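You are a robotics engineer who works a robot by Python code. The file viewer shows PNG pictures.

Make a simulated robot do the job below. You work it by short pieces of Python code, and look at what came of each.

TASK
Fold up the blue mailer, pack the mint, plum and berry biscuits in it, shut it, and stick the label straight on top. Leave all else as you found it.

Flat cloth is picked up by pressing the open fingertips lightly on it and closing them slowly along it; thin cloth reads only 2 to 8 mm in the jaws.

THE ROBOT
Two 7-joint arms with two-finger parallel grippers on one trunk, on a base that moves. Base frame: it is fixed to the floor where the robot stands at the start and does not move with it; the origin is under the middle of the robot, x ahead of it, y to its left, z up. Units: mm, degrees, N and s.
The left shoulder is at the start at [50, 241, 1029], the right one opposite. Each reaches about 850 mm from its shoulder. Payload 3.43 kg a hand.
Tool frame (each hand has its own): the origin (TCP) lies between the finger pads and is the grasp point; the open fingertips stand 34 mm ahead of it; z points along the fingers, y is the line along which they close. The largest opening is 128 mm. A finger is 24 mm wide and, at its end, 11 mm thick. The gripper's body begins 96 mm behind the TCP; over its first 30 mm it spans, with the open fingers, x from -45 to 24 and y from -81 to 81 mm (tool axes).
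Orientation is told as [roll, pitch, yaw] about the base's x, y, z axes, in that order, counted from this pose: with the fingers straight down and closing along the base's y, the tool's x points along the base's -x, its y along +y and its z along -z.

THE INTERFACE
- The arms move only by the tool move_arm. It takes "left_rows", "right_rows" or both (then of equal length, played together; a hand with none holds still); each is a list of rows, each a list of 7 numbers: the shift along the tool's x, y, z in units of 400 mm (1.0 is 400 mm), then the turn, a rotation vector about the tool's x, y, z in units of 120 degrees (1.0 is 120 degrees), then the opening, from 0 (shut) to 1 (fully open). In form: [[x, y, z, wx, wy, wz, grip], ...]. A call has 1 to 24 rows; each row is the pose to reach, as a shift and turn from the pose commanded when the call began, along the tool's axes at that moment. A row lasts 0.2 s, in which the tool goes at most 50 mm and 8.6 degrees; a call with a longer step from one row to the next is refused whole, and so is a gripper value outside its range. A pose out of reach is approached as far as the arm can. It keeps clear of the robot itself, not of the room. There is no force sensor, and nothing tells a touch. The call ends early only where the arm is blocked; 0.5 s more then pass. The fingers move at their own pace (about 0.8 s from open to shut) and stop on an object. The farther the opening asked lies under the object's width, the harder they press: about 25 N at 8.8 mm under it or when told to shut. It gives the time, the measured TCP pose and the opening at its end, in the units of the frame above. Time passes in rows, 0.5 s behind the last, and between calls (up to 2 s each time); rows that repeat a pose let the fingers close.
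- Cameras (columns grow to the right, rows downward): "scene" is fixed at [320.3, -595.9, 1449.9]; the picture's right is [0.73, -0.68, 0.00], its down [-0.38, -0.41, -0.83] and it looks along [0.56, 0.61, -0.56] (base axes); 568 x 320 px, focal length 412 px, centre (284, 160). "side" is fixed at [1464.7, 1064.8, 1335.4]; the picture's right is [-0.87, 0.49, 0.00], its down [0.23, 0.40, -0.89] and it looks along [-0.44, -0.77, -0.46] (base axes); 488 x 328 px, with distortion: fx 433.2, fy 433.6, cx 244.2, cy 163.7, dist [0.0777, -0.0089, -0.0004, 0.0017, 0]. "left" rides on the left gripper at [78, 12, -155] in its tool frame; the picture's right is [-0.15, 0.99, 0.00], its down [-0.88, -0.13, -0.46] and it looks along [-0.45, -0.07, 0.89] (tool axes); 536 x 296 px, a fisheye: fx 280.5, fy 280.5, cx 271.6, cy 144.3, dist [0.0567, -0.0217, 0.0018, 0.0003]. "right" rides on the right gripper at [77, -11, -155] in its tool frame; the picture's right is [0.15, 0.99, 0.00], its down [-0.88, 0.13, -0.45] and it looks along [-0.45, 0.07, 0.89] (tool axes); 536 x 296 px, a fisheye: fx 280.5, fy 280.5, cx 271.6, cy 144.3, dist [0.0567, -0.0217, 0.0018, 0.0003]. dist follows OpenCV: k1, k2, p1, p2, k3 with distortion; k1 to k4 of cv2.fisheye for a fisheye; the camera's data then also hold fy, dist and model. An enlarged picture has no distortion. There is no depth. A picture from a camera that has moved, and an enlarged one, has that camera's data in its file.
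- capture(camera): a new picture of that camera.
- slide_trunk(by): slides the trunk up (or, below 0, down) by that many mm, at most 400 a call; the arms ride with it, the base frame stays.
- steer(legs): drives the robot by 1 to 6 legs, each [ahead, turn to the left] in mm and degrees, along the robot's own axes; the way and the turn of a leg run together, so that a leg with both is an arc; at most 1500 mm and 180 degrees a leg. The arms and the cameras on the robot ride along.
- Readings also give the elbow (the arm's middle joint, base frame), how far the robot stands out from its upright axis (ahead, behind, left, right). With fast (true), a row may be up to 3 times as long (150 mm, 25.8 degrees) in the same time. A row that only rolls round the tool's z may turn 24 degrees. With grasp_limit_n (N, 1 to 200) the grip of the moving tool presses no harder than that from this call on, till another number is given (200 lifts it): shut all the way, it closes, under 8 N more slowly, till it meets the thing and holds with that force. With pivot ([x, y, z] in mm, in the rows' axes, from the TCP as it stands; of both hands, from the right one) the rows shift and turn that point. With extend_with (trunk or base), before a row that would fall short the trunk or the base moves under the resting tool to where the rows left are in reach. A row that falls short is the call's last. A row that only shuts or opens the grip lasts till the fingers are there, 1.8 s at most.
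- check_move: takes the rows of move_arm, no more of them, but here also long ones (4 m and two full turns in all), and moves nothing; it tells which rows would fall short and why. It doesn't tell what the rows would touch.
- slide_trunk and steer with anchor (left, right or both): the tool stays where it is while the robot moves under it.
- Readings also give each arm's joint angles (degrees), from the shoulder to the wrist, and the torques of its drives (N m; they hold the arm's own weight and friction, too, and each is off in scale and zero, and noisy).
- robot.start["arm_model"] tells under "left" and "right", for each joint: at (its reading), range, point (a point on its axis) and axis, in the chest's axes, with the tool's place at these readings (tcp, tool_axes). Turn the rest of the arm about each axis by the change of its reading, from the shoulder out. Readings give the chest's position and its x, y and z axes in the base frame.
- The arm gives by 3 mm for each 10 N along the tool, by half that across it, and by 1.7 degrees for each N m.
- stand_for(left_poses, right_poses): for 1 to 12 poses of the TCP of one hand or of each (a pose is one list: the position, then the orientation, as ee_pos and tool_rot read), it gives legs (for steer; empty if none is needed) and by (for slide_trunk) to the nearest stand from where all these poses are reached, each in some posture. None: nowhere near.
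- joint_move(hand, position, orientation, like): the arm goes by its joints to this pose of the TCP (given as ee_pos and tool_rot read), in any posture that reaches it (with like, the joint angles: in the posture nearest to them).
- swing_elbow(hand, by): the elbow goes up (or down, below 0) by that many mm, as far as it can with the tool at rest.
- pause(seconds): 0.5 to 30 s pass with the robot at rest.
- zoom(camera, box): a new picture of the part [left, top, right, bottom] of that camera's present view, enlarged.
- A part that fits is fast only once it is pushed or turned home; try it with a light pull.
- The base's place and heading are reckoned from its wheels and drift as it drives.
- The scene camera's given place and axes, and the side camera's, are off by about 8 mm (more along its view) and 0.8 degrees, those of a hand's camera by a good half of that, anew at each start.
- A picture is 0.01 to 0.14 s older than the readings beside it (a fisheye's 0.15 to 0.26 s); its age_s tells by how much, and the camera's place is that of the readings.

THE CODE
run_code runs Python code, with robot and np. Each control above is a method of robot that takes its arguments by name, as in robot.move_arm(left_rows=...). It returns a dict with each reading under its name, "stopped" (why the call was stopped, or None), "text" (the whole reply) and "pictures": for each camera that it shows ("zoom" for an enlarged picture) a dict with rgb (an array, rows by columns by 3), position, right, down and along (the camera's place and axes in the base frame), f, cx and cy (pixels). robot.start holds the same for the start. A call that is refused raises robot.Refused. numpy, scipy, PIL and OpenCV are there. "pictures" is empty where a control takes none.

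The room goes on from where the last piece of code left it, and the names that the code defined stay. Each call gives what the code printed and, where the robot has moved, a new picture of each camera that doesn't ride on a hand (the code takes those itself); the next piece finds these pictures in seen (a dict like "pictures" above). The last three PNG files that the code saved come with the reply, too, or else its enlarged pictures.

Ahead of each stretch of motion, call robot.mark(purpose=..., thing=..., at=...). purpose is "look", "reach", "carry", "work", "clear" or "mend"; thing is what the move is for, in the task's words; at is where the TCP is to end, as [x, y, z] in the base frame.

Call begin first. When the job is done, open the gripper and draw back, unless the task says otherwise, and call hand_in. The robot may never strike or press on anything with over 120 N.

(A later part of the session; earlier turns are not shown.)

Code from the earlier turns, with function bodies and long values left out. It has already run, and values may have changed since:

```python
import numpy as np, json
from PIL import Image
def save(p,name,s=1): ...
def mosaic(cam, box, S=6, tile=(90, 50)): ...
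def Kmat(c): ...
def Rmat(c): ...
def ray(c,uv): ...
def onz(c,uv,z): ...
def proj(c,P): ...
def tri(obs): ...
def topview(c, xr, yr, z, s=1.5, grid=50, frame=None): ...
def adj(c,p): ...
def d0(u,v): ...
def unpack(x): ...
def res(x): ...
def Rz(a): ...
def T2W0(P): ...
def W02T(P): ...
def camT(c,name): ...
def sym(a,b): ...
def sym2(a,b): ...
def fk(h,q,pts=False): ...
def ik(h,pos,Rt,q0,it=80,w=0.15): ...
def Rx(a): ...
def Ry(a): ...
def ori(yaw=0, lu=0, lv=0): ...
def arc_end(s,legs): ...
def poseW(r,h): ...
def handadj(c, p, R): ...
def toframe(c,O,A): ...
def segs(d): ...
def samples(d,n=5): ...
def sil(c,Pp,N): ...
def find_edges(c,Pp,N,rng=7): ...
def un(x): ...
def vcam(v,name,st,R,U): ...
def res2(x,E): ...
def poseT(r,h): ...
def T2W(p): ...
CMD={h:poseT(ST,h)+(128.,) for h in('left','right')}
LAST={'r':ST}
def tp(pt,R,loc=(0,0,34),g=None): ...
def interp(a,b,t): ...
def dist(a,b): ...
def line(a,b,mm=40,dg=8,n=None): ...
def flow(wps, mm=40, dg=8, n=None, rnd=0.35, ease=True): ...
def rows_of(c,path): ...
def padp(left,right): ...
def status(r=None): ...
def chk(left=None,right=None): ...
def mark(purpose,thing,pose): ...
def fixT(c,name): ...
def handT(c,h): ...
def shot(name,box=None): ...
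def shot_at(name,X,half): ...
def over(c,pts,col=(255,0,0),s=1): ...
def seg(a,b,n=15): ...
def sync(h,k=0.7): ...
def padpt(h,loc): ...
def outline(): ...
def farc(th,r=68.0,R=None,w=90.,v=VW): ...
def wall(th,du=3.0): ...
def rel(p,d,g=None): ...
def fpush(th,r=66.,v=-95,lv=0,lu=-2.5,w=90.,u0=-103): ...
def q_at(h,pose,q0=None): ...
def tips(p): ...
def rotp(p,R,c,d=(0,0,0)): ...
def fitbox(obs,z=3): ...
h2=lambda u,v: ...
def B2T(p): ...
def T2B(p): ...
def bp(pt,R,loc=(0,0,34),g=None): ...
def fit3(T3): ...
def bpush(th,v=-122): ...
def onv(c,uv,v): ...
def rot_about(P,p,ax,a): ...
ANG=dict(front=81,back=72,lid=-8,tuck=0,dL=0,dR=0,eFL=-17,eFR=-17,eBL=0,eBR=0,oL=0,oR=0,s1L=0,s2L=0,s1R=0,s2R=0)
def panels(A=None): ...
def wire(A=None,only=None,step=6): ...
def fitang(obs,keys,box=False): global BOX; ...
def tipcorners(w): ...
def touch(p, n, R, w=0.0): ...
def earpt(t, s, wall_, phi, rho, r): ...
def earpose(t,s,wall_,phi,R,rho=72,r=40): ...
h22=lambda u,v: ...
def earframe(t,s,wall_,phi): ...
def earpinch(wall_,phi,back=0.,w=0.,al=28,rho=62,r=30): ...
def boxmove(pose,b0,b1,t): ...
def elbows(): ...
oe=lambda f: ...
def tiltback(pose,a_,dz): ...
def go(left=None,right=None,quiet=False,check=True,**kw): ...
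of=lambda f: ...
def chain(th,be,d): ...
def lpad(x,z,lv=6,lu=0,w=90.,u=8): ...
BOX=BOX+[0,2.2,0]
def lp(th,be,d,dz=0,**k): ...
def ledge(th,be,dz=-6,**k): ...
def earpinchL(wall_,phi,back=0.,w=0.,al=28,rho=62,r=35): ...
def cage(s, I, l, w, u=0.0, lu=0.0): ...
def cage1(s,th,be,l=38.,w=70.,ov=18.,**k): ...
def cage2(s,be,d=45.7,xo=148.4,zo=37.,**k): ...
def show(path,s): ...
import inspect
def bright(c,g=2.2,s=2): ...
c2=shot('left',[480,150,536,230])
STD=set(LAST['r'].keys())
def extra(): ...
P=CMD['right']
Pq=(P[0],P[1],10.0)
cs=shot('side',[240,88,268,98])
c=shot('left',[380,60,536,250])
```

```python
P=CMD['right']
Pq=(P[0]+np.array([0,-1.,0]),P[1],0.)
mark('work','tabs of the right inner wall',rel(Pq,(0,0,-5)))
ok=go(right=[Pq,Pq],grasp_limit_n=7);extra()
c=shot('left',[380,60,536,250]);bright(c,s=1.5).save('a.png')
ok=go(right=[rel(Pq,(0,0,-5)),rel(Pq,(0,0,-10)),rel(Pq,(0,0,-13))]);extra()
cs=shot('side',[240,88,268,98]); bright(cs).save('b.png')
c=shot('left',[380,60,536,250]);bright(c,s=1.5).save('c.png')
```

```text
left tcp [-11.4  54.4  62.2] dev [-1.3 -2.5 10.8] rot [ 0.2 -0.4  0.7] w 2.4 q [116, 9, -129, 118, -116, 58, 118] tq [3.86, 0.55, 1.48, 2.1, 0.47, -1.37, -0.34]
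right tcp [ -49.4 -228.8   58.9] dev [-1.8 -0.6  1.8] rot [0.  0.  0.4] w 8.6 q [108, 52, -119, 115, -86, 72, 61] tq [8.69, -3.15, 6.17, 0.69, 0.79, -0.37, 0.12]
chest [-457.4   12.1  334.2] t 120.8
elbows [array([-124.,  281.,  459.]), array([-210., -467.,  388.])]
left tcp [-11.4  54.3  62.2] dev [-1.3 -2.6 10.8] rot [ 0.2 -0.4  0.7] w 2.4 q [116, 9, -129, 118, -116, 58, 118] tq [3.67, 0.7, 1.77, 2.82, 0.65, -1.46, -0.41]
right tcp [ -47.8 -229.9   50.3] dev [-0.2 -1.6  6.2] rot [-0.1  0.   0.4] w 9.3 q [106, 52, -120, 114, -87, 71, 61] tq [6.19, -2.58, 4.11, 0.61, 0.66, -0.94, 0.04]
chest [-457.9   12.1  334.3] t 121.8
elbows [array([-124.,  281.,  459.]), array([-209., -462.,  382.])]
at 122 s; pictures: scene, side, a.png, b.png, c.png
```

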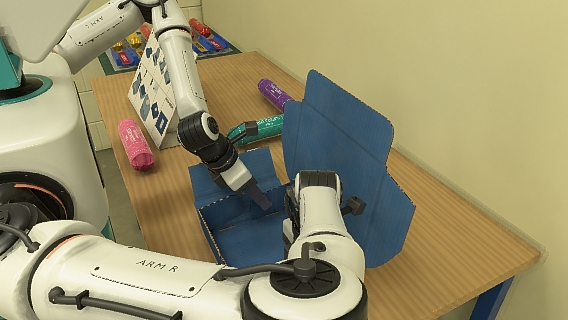

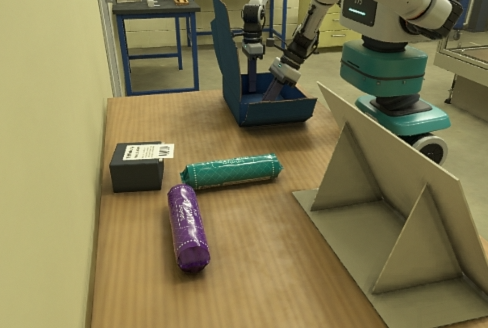

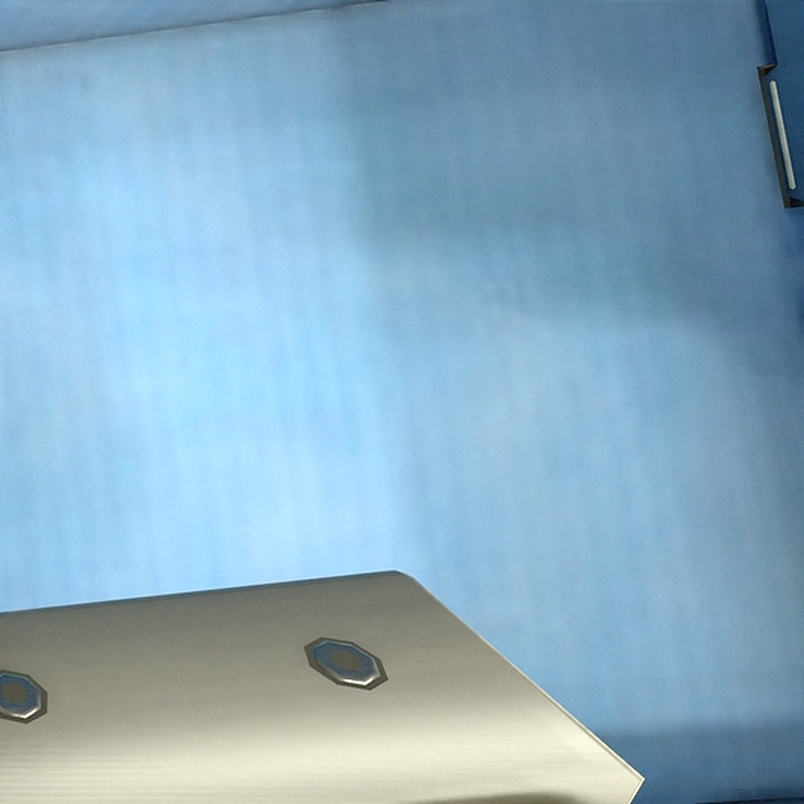

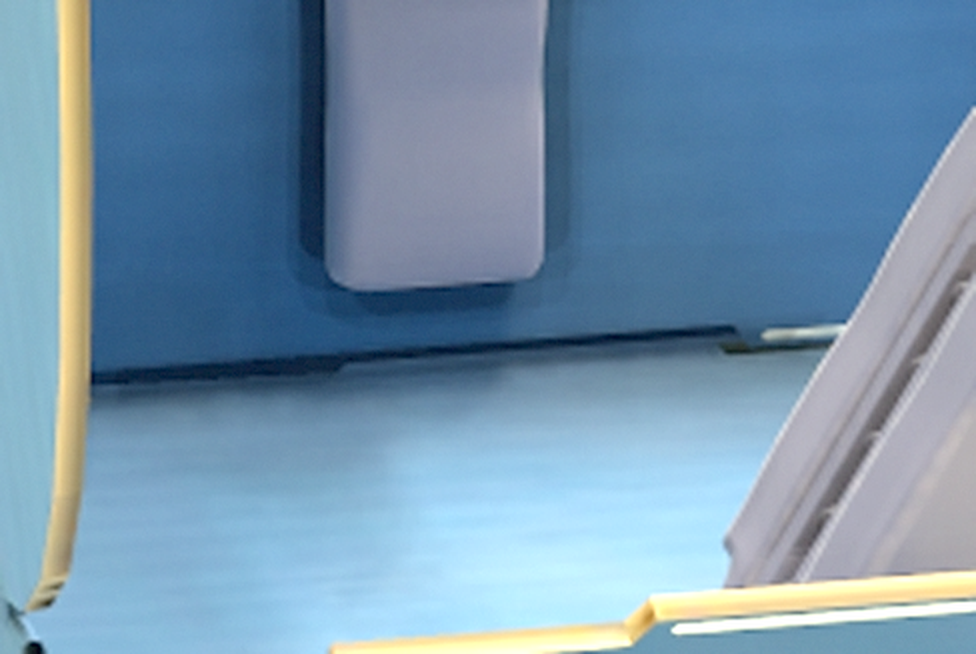

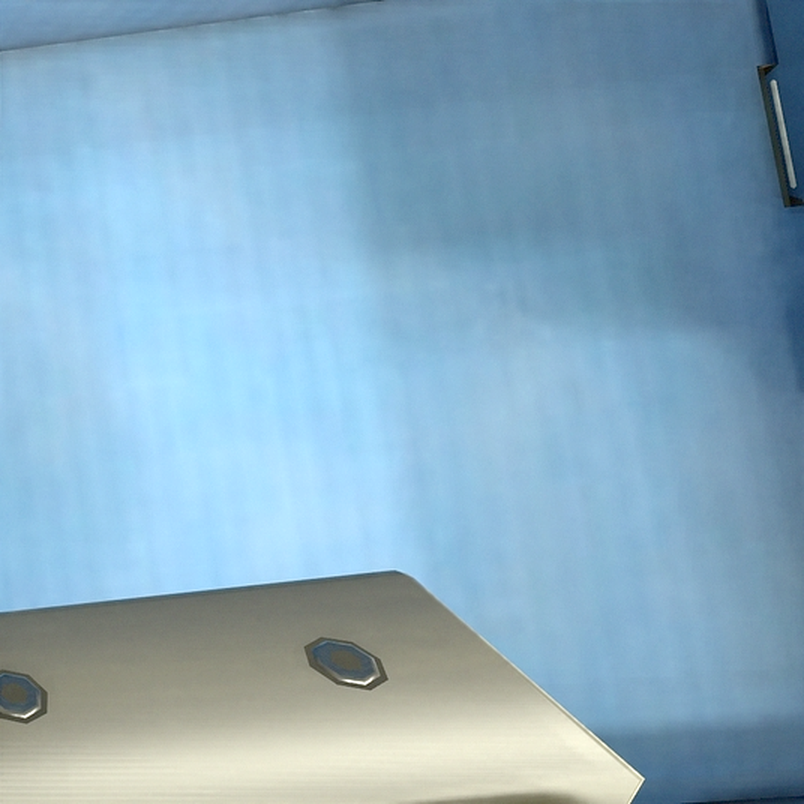

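```python
r=LAST['r'];print(T2B(poseT(r,'right')[0]),T2B(poseT(r,'left')[0]))
BOX=BOX+np.array([0,-2.7,0])
print(T2B(poseT(r,'right')[0]),T2B(poseT(r,'left')[0]))
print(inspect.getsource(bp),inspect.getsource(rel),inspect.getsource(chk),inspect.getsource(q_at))
Rt=ori(180,-12,32)
def toppress(s,dz,g=0.,u=-82.,R=None):
    R=ori(180,-12,-s*32) if R is None else R
    return bp((u,s*139.5,82.2+dz),R,(0,s*4,34),g)
L0=CMD['left']
L1=rel(L0,(0,0,10),None) if False else (L0[0]+[-1,-2,10],L0[1],0.)
L2=(L1[0],L1[1],22.)
L3=(L2[0]-L2[1][:,2]*55+[0,0,15],L2[1],22.)
pl=[L1,L2,L2]+flow([L2,L3,toppress(-1,45),toppress(-1,10)],mm=42)
for p in pl: print(T2B(p[0]+p[1]@[0,0,34]).round(0),round(p[2]))
chk(left=pl)
print(q_at('left',toppress(-1,0)))
```

```text
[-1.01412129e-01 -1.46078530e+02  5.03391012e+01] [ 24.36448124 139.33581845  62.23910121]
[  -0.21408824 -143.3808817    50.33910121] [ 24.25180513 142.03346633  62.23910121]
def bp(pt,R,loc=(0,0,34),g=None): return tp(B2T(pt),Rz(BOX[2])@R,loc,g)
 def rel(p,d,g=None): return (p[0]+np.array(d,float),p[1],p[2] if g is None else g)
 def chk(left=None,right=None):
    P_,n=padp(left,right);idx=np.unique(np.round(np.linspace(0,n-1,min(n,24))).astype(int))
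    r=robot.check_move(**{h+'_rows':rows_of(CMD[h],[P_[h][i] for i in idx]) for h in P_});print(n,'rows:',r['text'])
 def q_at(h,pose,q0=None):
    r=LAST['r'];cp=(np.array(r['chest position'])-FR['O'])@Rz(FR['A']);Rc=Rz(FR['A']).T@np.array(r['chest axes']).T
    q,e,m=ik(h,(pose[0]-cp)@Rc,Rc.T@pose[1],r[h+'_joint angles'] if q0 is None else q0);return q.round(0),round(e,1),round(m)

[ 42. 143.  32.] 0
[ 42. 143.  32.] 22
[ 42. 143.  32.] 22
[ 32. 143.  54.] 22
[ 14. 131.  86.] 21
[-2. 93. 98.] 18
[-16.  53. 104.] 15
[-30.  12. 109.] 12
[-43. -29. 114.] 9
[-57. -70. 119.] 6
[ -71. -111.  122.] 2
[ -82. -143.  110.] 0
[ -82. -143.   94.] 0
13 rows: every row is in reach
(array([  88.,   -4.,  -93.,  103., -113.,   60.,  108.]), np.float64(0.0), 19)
at 122 s; pictures: scene, side
```

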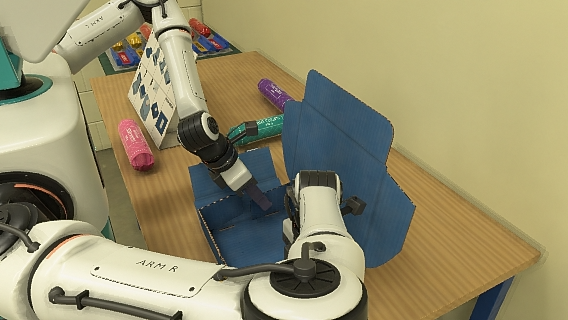

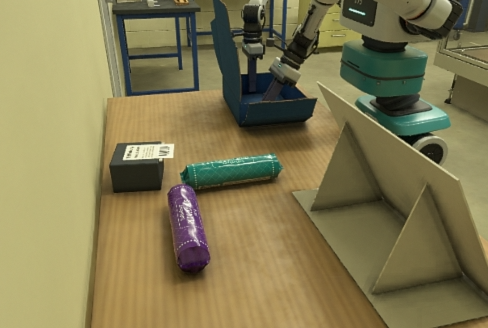

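```python
pl=[L1,L2]+flow([L2,L3,toppress(-1,45),toppress(-1,10)],mm=42)
mark('reach','top of the right inner wall',pl[-1])
ok=go(left=pl);extra()
c=shot('left');save(c,'a.png',2)
cs=shot('side',[220,50,320,120]); save(cs,'b.png',2)
cc=shot('scene',[170,130,490,320]); save(cc,'c.png',2)
```

```text
left tcp [-135.4 -209.6  122.2] dev [-0.3 -2.  -0.2] rot [-0.1  0.1 -0.1] w 0.0 q [108, -8, -107, 104, -102, 41, 116] tq [8.71, 5.81, 4.68, -1.02, -0.32, -0.18, -0.01]
right tcp [ -48.6 -228.8   48.1] dev [-1.1 -0.6  4. ] rot [0.  0.3 0.4] w 9.0 q [106, 52, -120, 114, -87, 71, 61] tq [7.21, -3.23, 4.76, -0.04, 0.42, -0.76, 0.04]
chest [-456.    11.7  334.9] t 124.8
elbows [array([-114.,  191.,  427.]), array([-209., -462.,  382.])]
EXTRA {"left joints allow a turn about the tool's z of": [290.0, -60.0]}
at 125 s; pictures: scene, side, a.png, b.png, c.png
```

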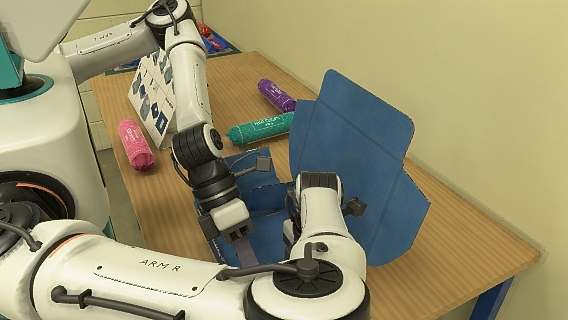

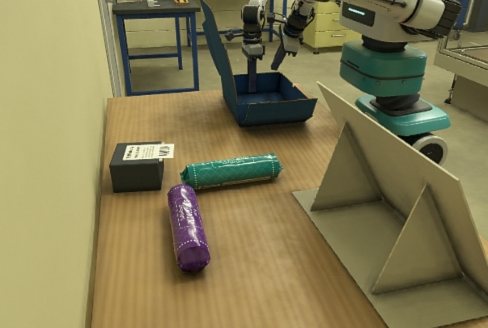

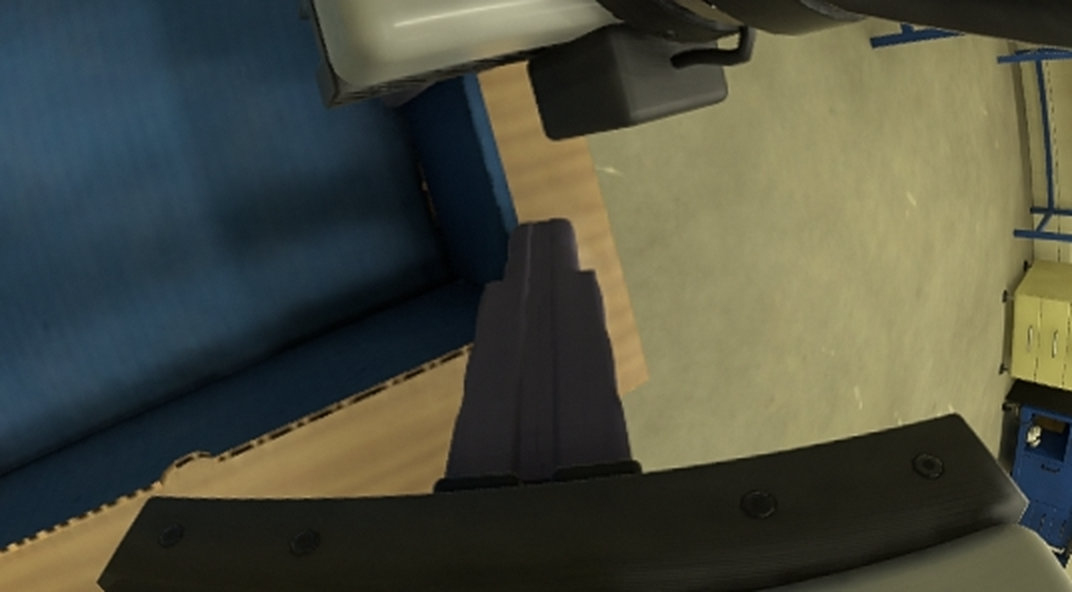

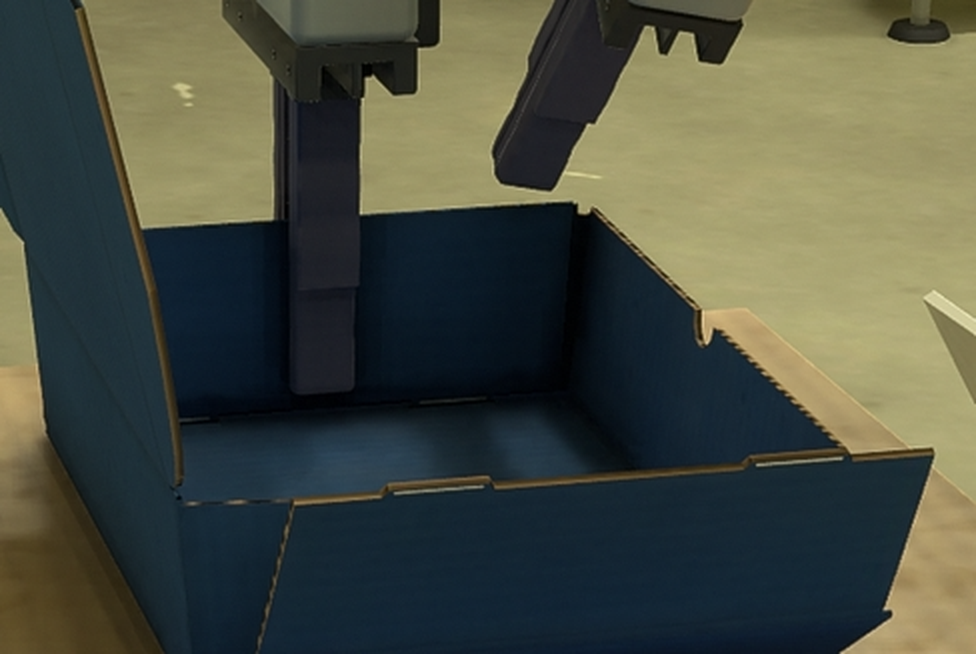

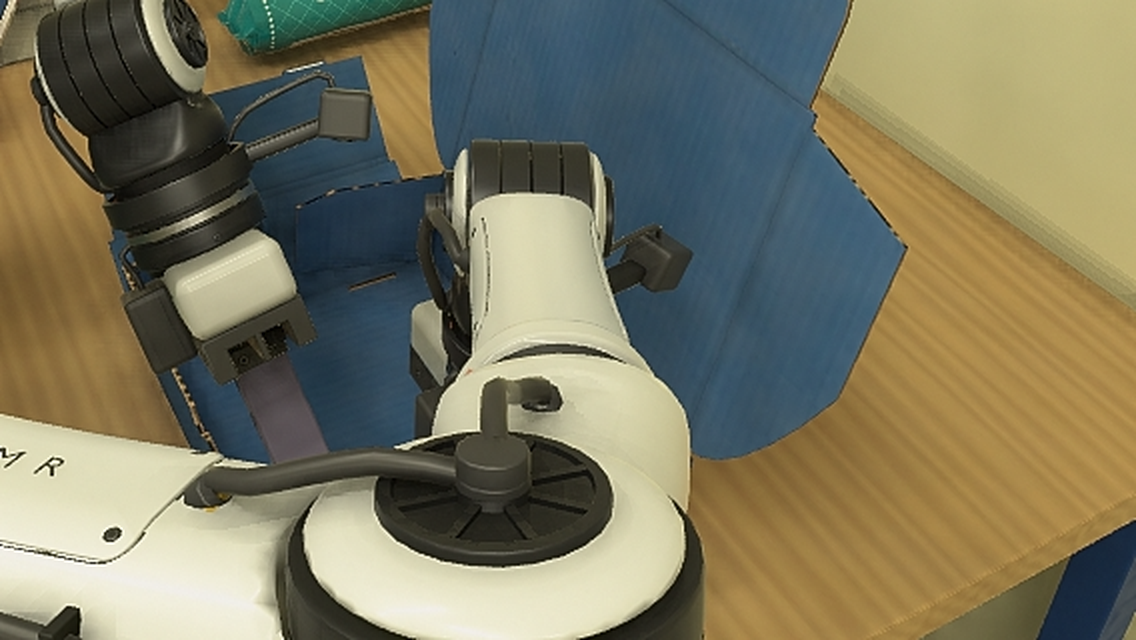

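```python
STD|={"left joints allow a turn about the tool's z of"}
pp=[rel(toppress(-1,dz),(0,1.5,0)) for dz in(1,-6,-11,-15)]
mark('work','top of the right inner wall',pp[-1])
ok=go(left=pp);extra()
c=shot('left',[150,40,330,170]);bright(c,s=1.5).save('a.png')
cs=shot('side',[232,70,288,100]); bright(cs).save('b.png')
```

```text
left tcp [-134.8 -208.6  112. ] dev [ 0.4 -2.5 14.6] rot [-1.8 -0.  -0.4] w 0.0 q [106, -7, -108, 104, -106, 39, 118] tq [3.53, 1.93, -3.63, 2.47, 1.07, 1.62, -0.25]
right tcp [ -48.8 -229.1   47.8] dev [-1.2 -0.9  3.7] rot [0.1 0.3 0.4] w 9.4 q [106, 52, -120, 114, -87, 70, 61] tq [7.77, -3.44, 5.48, 1.14, 0.84, -0.8, 0.14]
chest [-456.8   11.8  334.6] t 125.9
elbows [array([-111.,  196.,  415.]), array([-209., -464.,  385.])]
at 127 s; pictures: scene, side, a.png, b.png
```

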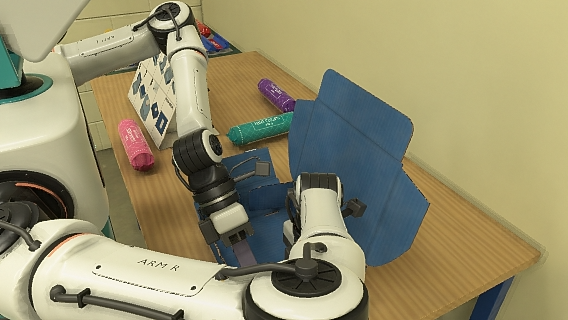

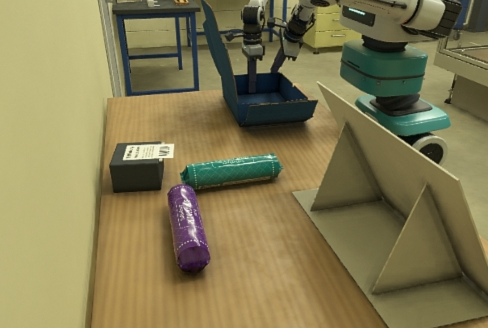

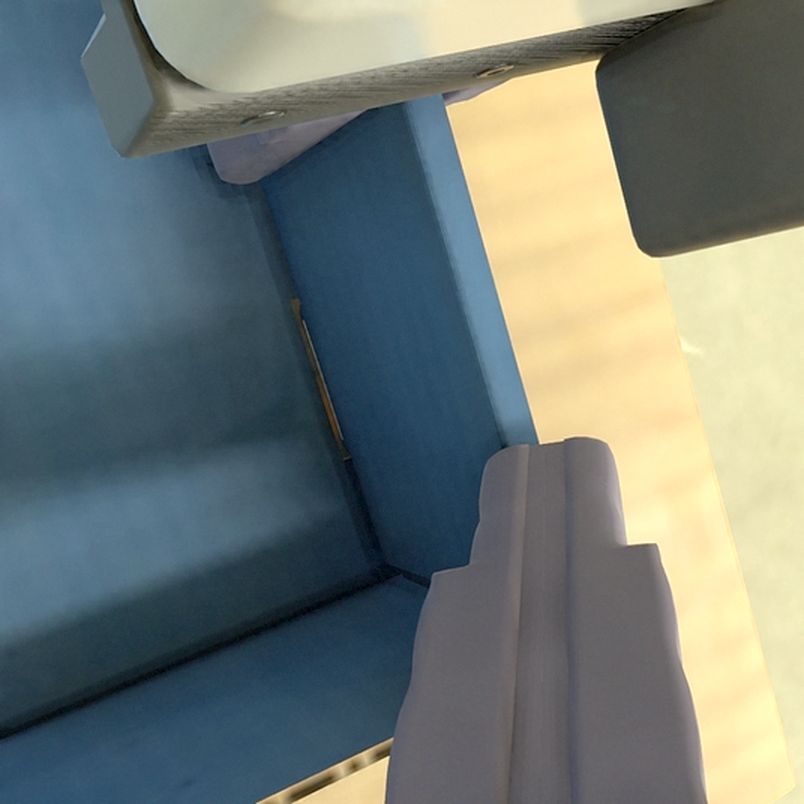

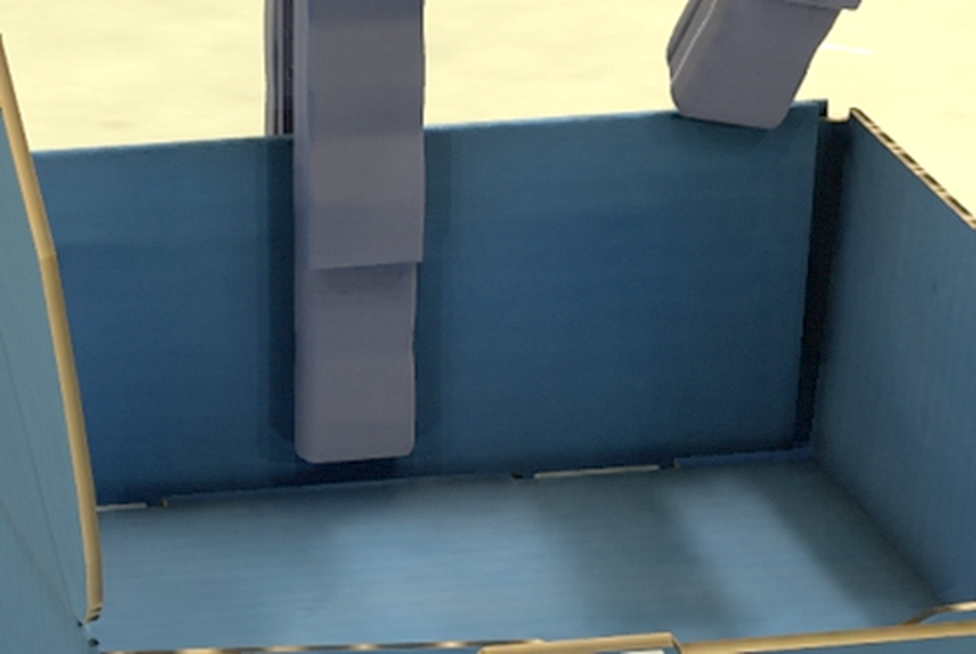

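```python
cs=shot('side',[240,88,268,98]); bright(cs).save('a.png')
cs=shot('side',[256,88,280,98]); bright(cs).save('b.png')
c=shot('left',[200,70,235,115]);bright(c,s=1.5).save('c.png')
print(LAST['r']['text'][:300])
```

```text
time: 125.9
left_ee_pos: [603.9, -248.0, 912.1]
left_tool_rot: [33.8, 12.1, 162.7]
left_gripper_width: 0.0
left_joint angles: [106.5, -6.9, -108.0, 104.3, -106.4, 39.3, 118.1]
left_joint torques: [3.53, 1.93, -3.63, 2.47, 1.07, 1.62, -0.25]
left_elbow: [731.1, 137.3, 1214.8]
right_ee_pos: [681.7, -2
at 127 s; pictures: a.png, b.png, c.png
```

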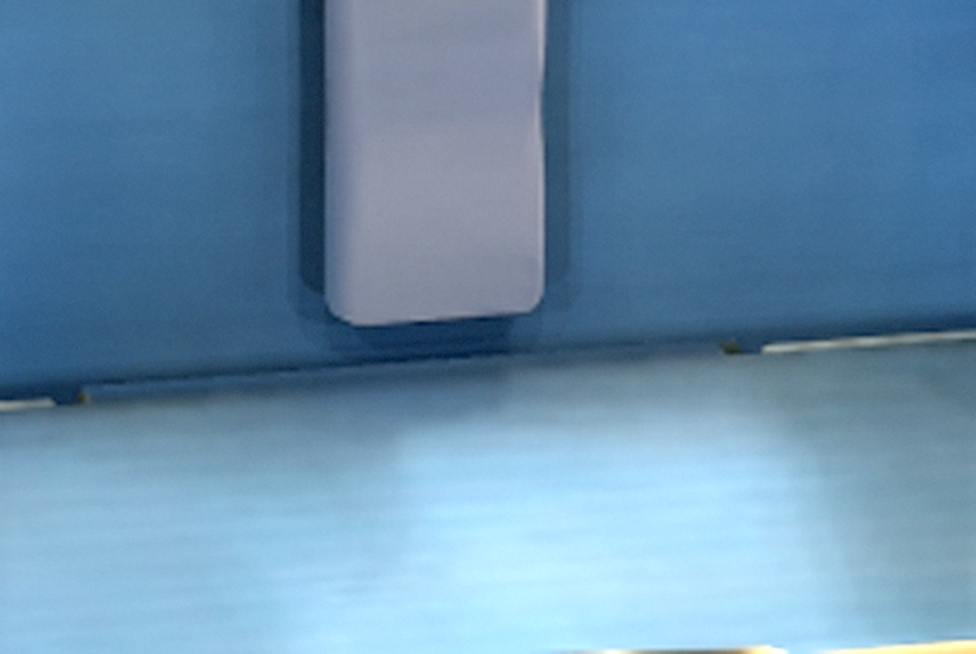

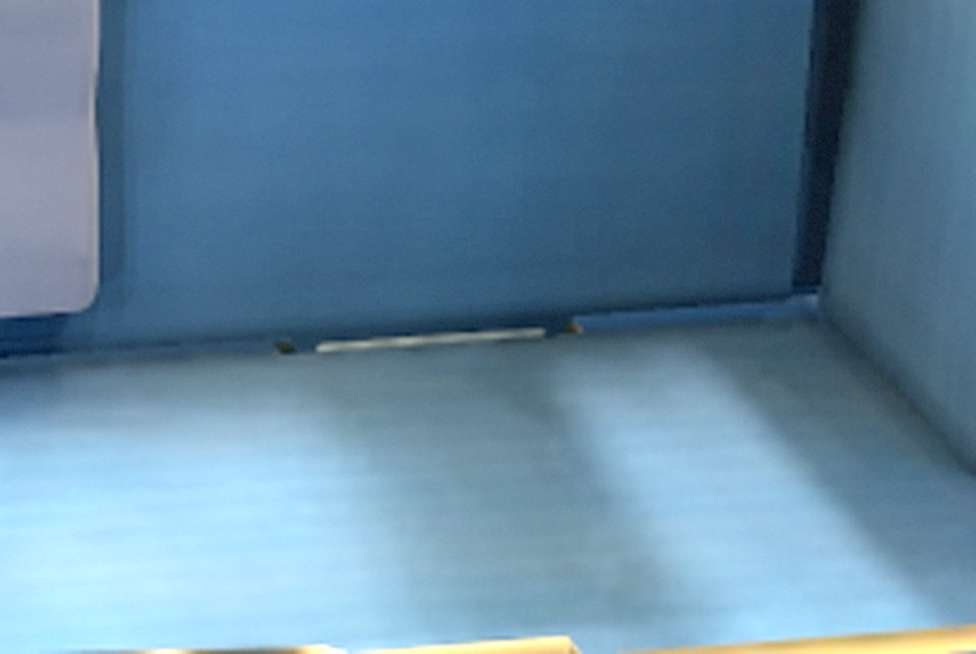

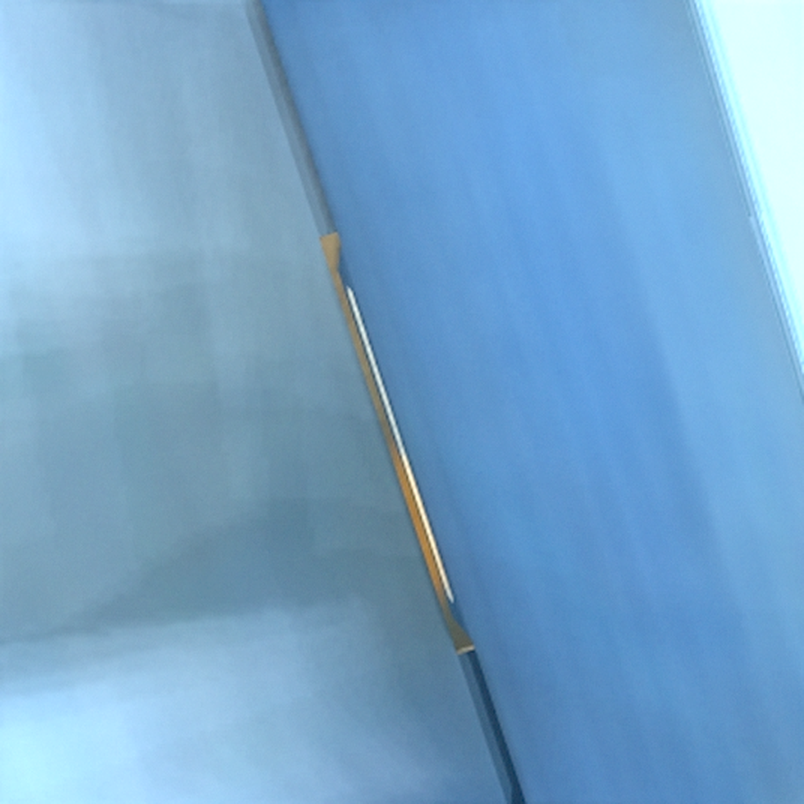

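```python
def force(h,t0,t1=None,q=None,loc=(0,0,34)):
    r=LAST['r'];q=r[h+'_joint angles'] if q is None else q;t1=r[h+'_joint torques'] if t1 is None else t1
    p,R,ax,pp=fk(h,q,True);p=p+R@np.array(loc,float);J=np.cross(ax,(p-pp)/1000)
    d=np.array(t1)-np.array(t0);F=np.linalg.lstsq(J,d,rcond=None)[0]
    return F.round(1),(J@F-d).round(2)
print(force('left',[8.71, 5.81, 4.68, -1.02, -0.32, -0.18, -0.01]))
print(force('right',[8.69, -3.15, 6.17, 0.69, 0.79, -0.37, 0.12],[0.19, -4.95, 0.95, 0.83, 0.28, -2.57, 0.11]))
print(force('right',[8.69, -3.15, 6.17, 0.69, 0.79, -0.37, 0.12]))
```

```text
(array([ -1.9,   0.5, -19.3]), array([-0.65,  0.46,  0.3 , -0.11,  0.35, -0.03,  0.24]))
(array([  5.2,   6.5, -28.6]), array([-0.08,  0.14,  0.1 , -0.09,  0.16, -0.04,  0.01]))
(array([-0. ,  1.2, -2.9]), array([-0.14, -0.03,  0.17, -0.14,  0.11,  0.15, -0.02]))
at 127 s; pictures: none, as the robot has not moved
```

```python
PL=CMD['left'];PR=CMD['right']
ok=go(left=[rel(PL,(0,0.5,-1.5)),rel(PL,(0,1,-3)),rel(PL,(0,1,-3.5))],right=[rel(PR,(0,0,-3)),rel(PR,(0,0,-7)),rel(PR,(0,0,-10))],grasp_limit_n=14);extra()
print(force('left',[8.71, 5.81, 4.68, -1.02, -0.32, -0.18, -0.01]),force('right',[8.69, -3.15, 6.17, 0.69, 0.79, -0.37, 0.12]))
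cs=shot('side',[240,88,268,98]); bright(cs).save('a.png')
c=shot('left',[200,70,235,115]);bright(c,s=1.5).save('c.png')
```

```text
left tcp [-136.4 -207.2  111.2] dev [-1.2 -2.  17.3] rot [-2.  -0.1 -0. ] w 0.0 q [106, -7, -108, 105, -108, 39, 119] tq [3.38, 0.39, -3.96, 3.0, 1.5, 1.54, -0.18]
right tcp [ -47.2 -228.7   44.4] dev [ 0.3 -0.4 10.3] rot [-0.3 -0.4  0.4] w 9.3 q [106, 52, -120, 114, -89, 70, 62] tq [2.52, -3.75, 1.67, 2.03, 1.06, -1.47, 0.13]
chest [-458.9   14.2  334. ] t 127.8
elbows [array([-110.,  198.,  412.]), array([-207., -462.,  379.])]
(array([ -3.2,  -0.8, -20.9]), array([-1.31,  1.01,  0.5 , -0.02,  0.14, -0.25,  0.17])) (array([ -0.3,   3.2, -17.5]), array([-0.23, -0.23,  0.28, -0.32,  0.22,  0.39, -0.01]))
at 128 s; pictures: scene, side, a.png, c.png
```

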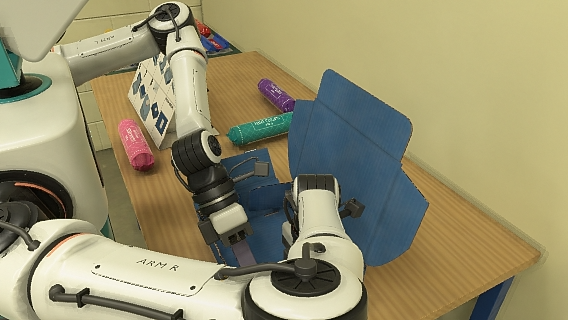

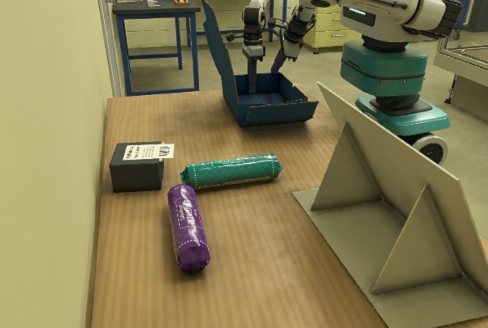

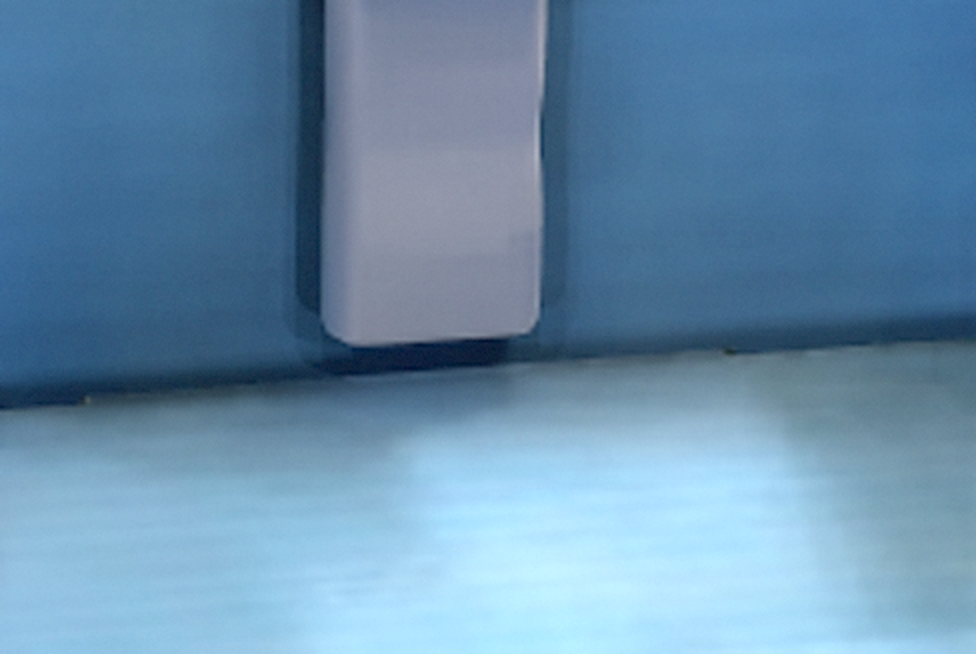

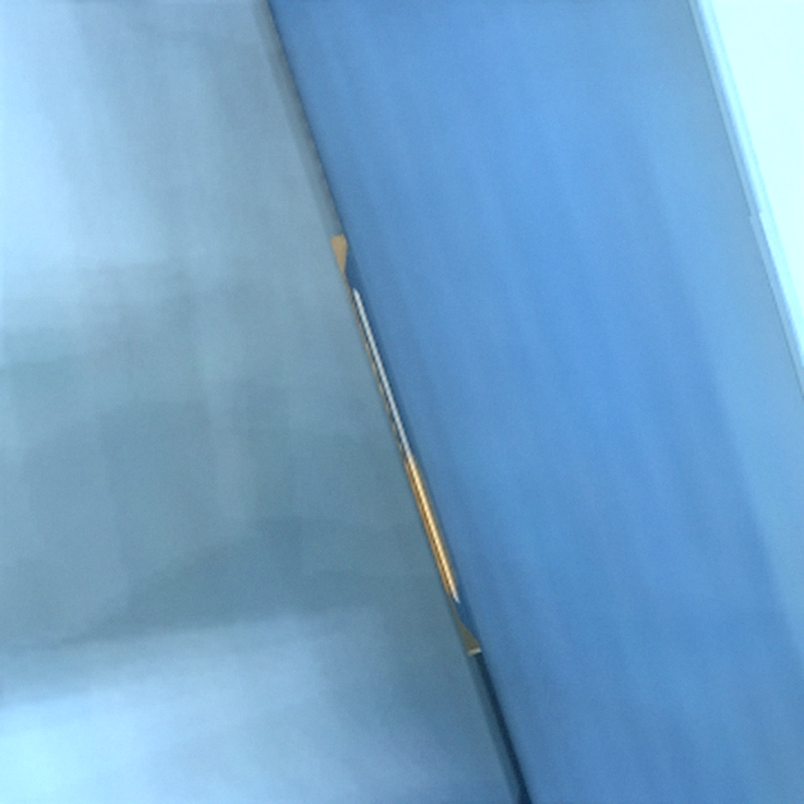

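```python
cs=shot('side',[215,75,335,135]); cc=shot('scene',[185,130,315,230])
ANG.update(front=87,back=85,oR=90,s1R=90,s2R=90,eFR=90,eBR=90,eBL=70,eFL=70,oL=35)
Image.fromarray(over(cs,wire(only=['front','back','eFL','eBL','oL','iL','floor']),s=2)).save('a.png')
Image.fromarray(over(cc,wire(),s=2)).save('b.png')
```

```text
at 128 s; pictures: a.png, b.png
```

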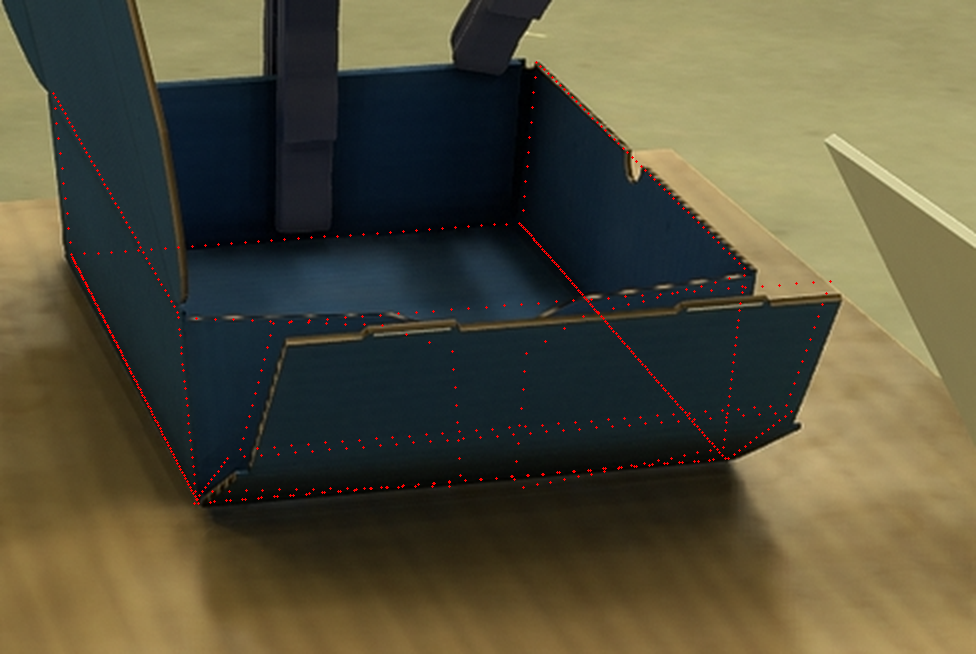

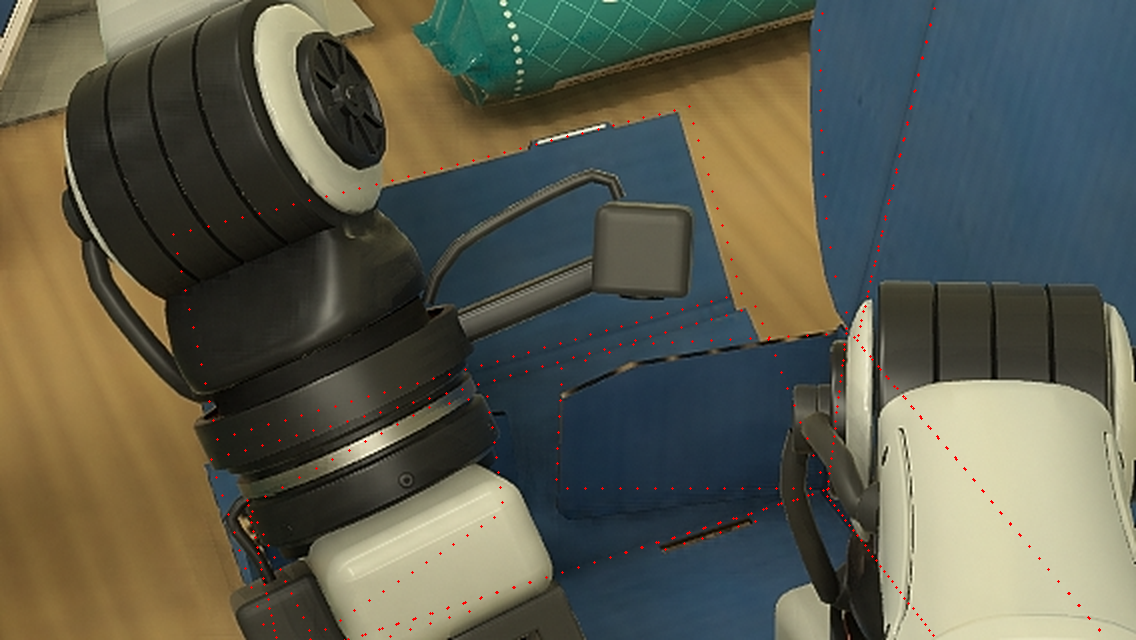

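```python
obs=[(cs,np.array([288,342])/2,'iL',2),(cs,np.array([838,298])/2,'iL',1),(cs,np.array([799,426])/2,'oL',1),(cc,np.array([679,114])/2,'iL',2),(cc,np.array([745,309])/2,'oL',2),
     (cc,np.array([562,396])/2,'eBL',3),(cc,np.array([566,518])/2,'eBL',1),(cc,np.array([838,330])/2,'back',2),(cs,np.array([754,272])/2,'front',2),(cs,np.array([590,297])/2,'eFL',4),(cs,np.array([388,314])/2,'eBL',4),
     (cs,np.array([729,459])/2,'floor',3),(cs,np.array([201,503])/2,'floor',2)]
B0=BOX.copy()
fitang(obs,['oL','s2L','eBL','eFL','front','back'])
print(panels()['iL'].round(0),panels()['eFL'].round(0),panels()['eBL'].round(0))
Image.fromarray(over(cs,wire(only=['front','back','eFL','eBL','oL','iL','floor']),s=2)).save('a.png')
```

```text
{'oL': 31.2, 's2L': 13.7, 'eBL': 78.3, 'eFL': 74.2, 'front': 83.0, 'back': 86.2} [-41.6 -86.6  -2.4] [-4.9  0.1 -1.8  0.8 -2.4 -0.3  1.8 -0.2  2.5  0.9  0.3  0.6  1.8 -0.4
  1.5 -0.2  1.8 -1.2 -0.3  0.6 -0.1  1.6 -1.7 -0.1 -1.1  0.1]
[[-104.  217.   46.]
 [-101.  259.  108.]
 [ 101.  259.  108.]
 [ 104.  217.   46.]] [[-106.  143.    5.]
 [ -13.  170.   16.]
 [  -9.  171.   21.]
 [ -16.  171.   71.]
 [ -41.  164.   79.]
 [-115.  143.   76.]] [[106. 143.   5.]
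 [ 11. 163.  11.]
 [  7. 164.  16.]
 [ 10. 164.  66.]
 [ 36. 159.  75.]
 [111. 143.  76.]]
at 128 s; pictures: a.png
```

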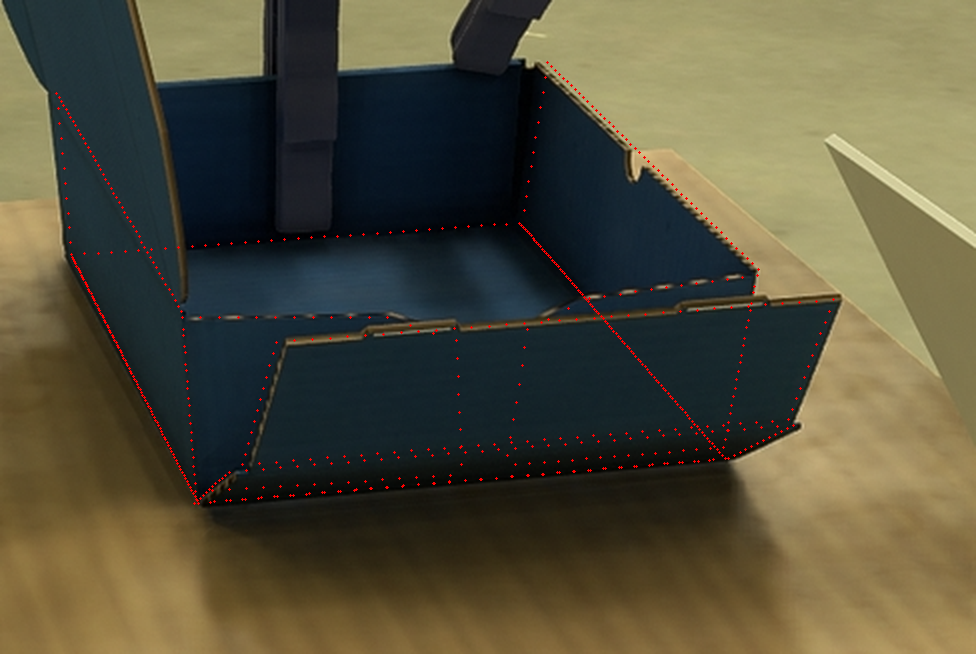

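```python
PL=CMD['left'];PR=CMD['right']
CL0=cage1(1,31,25)
bk=np.array([np.sin(np.radians(56)),-np.cos(np.radians(56))])  # outward normal of the inner wall
off=lambda p,dx,dz,g=None: rel(p,Rz(BOX[2])@np.array([0,dx,dz]),g)
CLa=off(CL0,12*bk[0],12*bk[1])
W1=toppress(-1,42);W1=(W1[0],W1[1],0.)
W2=bp((-20,150,150),ori(180,-4,36),(0,0,34),14.)
W3=cage(1,(300,150),38,44.)
pl=[toppress(-1,-3)]+flow([toppress(-1,-3),W1,W2,W3,CLa],mm=46)
show(pl,1)
Rn=poseT(LAST['r'],'right')
R1=(PR[0]+[0,0,9],PR[1],0.);R2=(R1[0],R1[1],18.);R3=rel(R2,(0,0,18))
prr=[R1,R1,R2,R2,R2,rel(R2,(0,0,9)),R3]
phL1=[cage1(1,t,b) for t,b in((31,25),(40,28),(50,31),(62,35),(75,39),(88,44),(90,58),(90,72),(90,82))]
phL2=[cage2(1,b) for b in np.linspace(94,180,11)]
show(phL1+phL2,1)
chk(left=pl,right=prr)
c0=CMD['left'];CMD['left']=pl[-1]
for p in (pl[-1],phL1[3],phL1[-1],phL2[5],phL2[-1]): print(q_at('left',p))
CMD['left']=c0
chk(left=[pl[-1]]+phL1+phL2)
```

```text
[[-84, -152, 87], [-82, -143, 81], [-82, -143, 81]] 0
[[-84, -152, 113], [-82, -143, 108], [-82, -143, 108]] 0
[[-76, -118, 133], [-75, -109, 127], [-75, -107, 126]] 2
[[-67, -76, 139], [-66, -67, 133], [-66, -64, 131]] 4
[[-58, -35, 143], [-57, -26, 137], [-57, -21, 134]] 6
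[[-49, 7, 148], [-48, 16, 141], [-48, 23, 137]] 8
[[-40, 49, 152], [-39, 58, 146], [-39, 66, 140]] 10
[[-31, 90, 155], [-31, 99, 149], [-30, 110, 142]] 13
[[-23, 132, 158], [-23, 141, 152], [-22, 154, 142]] 16
[[-16, 173, 159], [-16, 182, 153], [-15, 199, 140]] 22
[[-11, 213, 159], [-10, 222, 152], [-10, 245, 134]] 29
[[-5, 253, 157], [-5, 262, 150], [-5, 291, 128]] 37
[[0, 282, 139], [0, 291, 132], [0, 330, 101]] 50
[[0, 267, 100], [0, 275, 94], [0, 326, 54]] 64
[[0, 260, 85], [0, 269, 78], [0, 324, 35]] 70
[[0, 250, 92], [0, 259, 85], [0, 314, 42]] 70
[[0, 232, 108], [0, 241, 101], [0, 296, 58]] 70
[[0, 209, 122], [0, 218, 115], [0, 273, 72]] 70
[[0, 178, 132], [0, 187, 125], [0, 242, 82]] 70
[[0, 144, 135], [0, 153, 128], [0, 208, 85]] 70
[[0, 110, 128], [0, 119, 121], [0, 174, 78]] 70
[[0, 97, 116], [0, 105, 110], [0, 161, 66]] 70
[[0, 91, 106], [0, 100, 99], [0, 155, 56]] 70
[[0, 89, 98], [0, 97, 91], [0, 152, 48]] 70
[[0, 88, 88], [0, 96, 81], [0, 148, 37]] 68
[[0, 88, 80], [0, 97, 74], [0, 148, 37]] 64
[[0, 89, 73], [0, 98, 67], [0, 148, 37]] 59
[[0, 91, 65], [0, 100, 60], [0, 148, 37]] 53
[[0, 94, 58], [0, 104, 54], [0, 148, 37]] 48
[[0, 98, 51], [0, 108, 48], [0, 148, 37]] 42
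[[0, 102, 45], [0, 113, 43], [0, 148, 37]] 36
[[0, 108, 40], [0, 119, 39], [0, 148, 37]] 30
[[0, 114, 36], [0, 125, 36], [0, 148, 36]] 23
[[0, 121, 34], [0, 132, 34], [0, 148, 34]] 17
[[0, 128, 33], [0, 139, 33], [0, 148, 33]] 10
15 rows: every row is in reach
(array([ 77.,  68., -85., 103., -62.,  65.,  24.]), np.float64(0.0), 41)
(array([ 83.,  59., -85., 109., -66.,  63.,  41.]), np.float64(0.0), 35)
(array([ 80.,  46., -87., 109., -77.,  56.,  54.]), np.float64(0.0), 35)
(array([ 89.,  31., -95., 105., -87.,  70.,  71.]), np.float64(0.0), 39)
(array([  95.,   20., -102.,  100.,  -87.,   79.,   77.]), np.float64(0.0), 36)
21 rows: every row is in reach
at 128 s; pictures: scene, side
```

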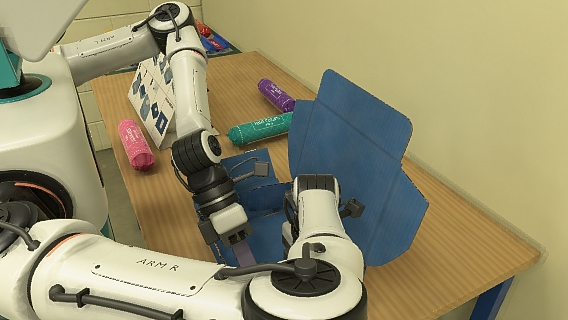

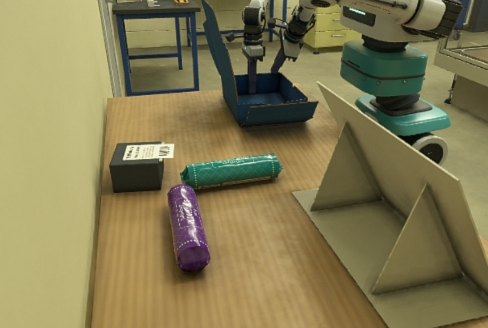

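```python
mark('reach','left side wall of the mailer',pl[-1])
ok=go(left=pl,right=prr,grasp_limit_n=200);extra()
c=shot('left');save(c,'a.png',2)
cs=shot('side',[215,60,335,135]); save(cs,'b.png',2)
cs2=shot('side',[236,88,272,98]); bright(cs2).save('c.png')
```

```text
left tcp [-28.7 226.1  84.9] dev [-0.4 -4.3  1.4] rot [ 0.   0.3 -0.3] w 70.2 q [90, 67, -103, 104, -57, 60, 21] tq [8.73, 3.06, 5.35, 1.65, 0.59, 0.03, -0.14]
right tcp [ -49.8 -228.7   62.8] dev [-2.3 -0.5  1.7] rot [-0.2  0.4  0.4] w 18.1 q [107, 52, -119, 115, -86, 72, 62] tq [11.11, -1.57, 6.77, -0.23, -0.03, -0.06, 0.1]
chest [-455.8   10.6  337.6] t 131.9
elbows [array([-266.,  530.,  335.]), array([-211., -464.,  391.])]
at 132 s; pictures: scene, side, a.png, b.png, c.png
```

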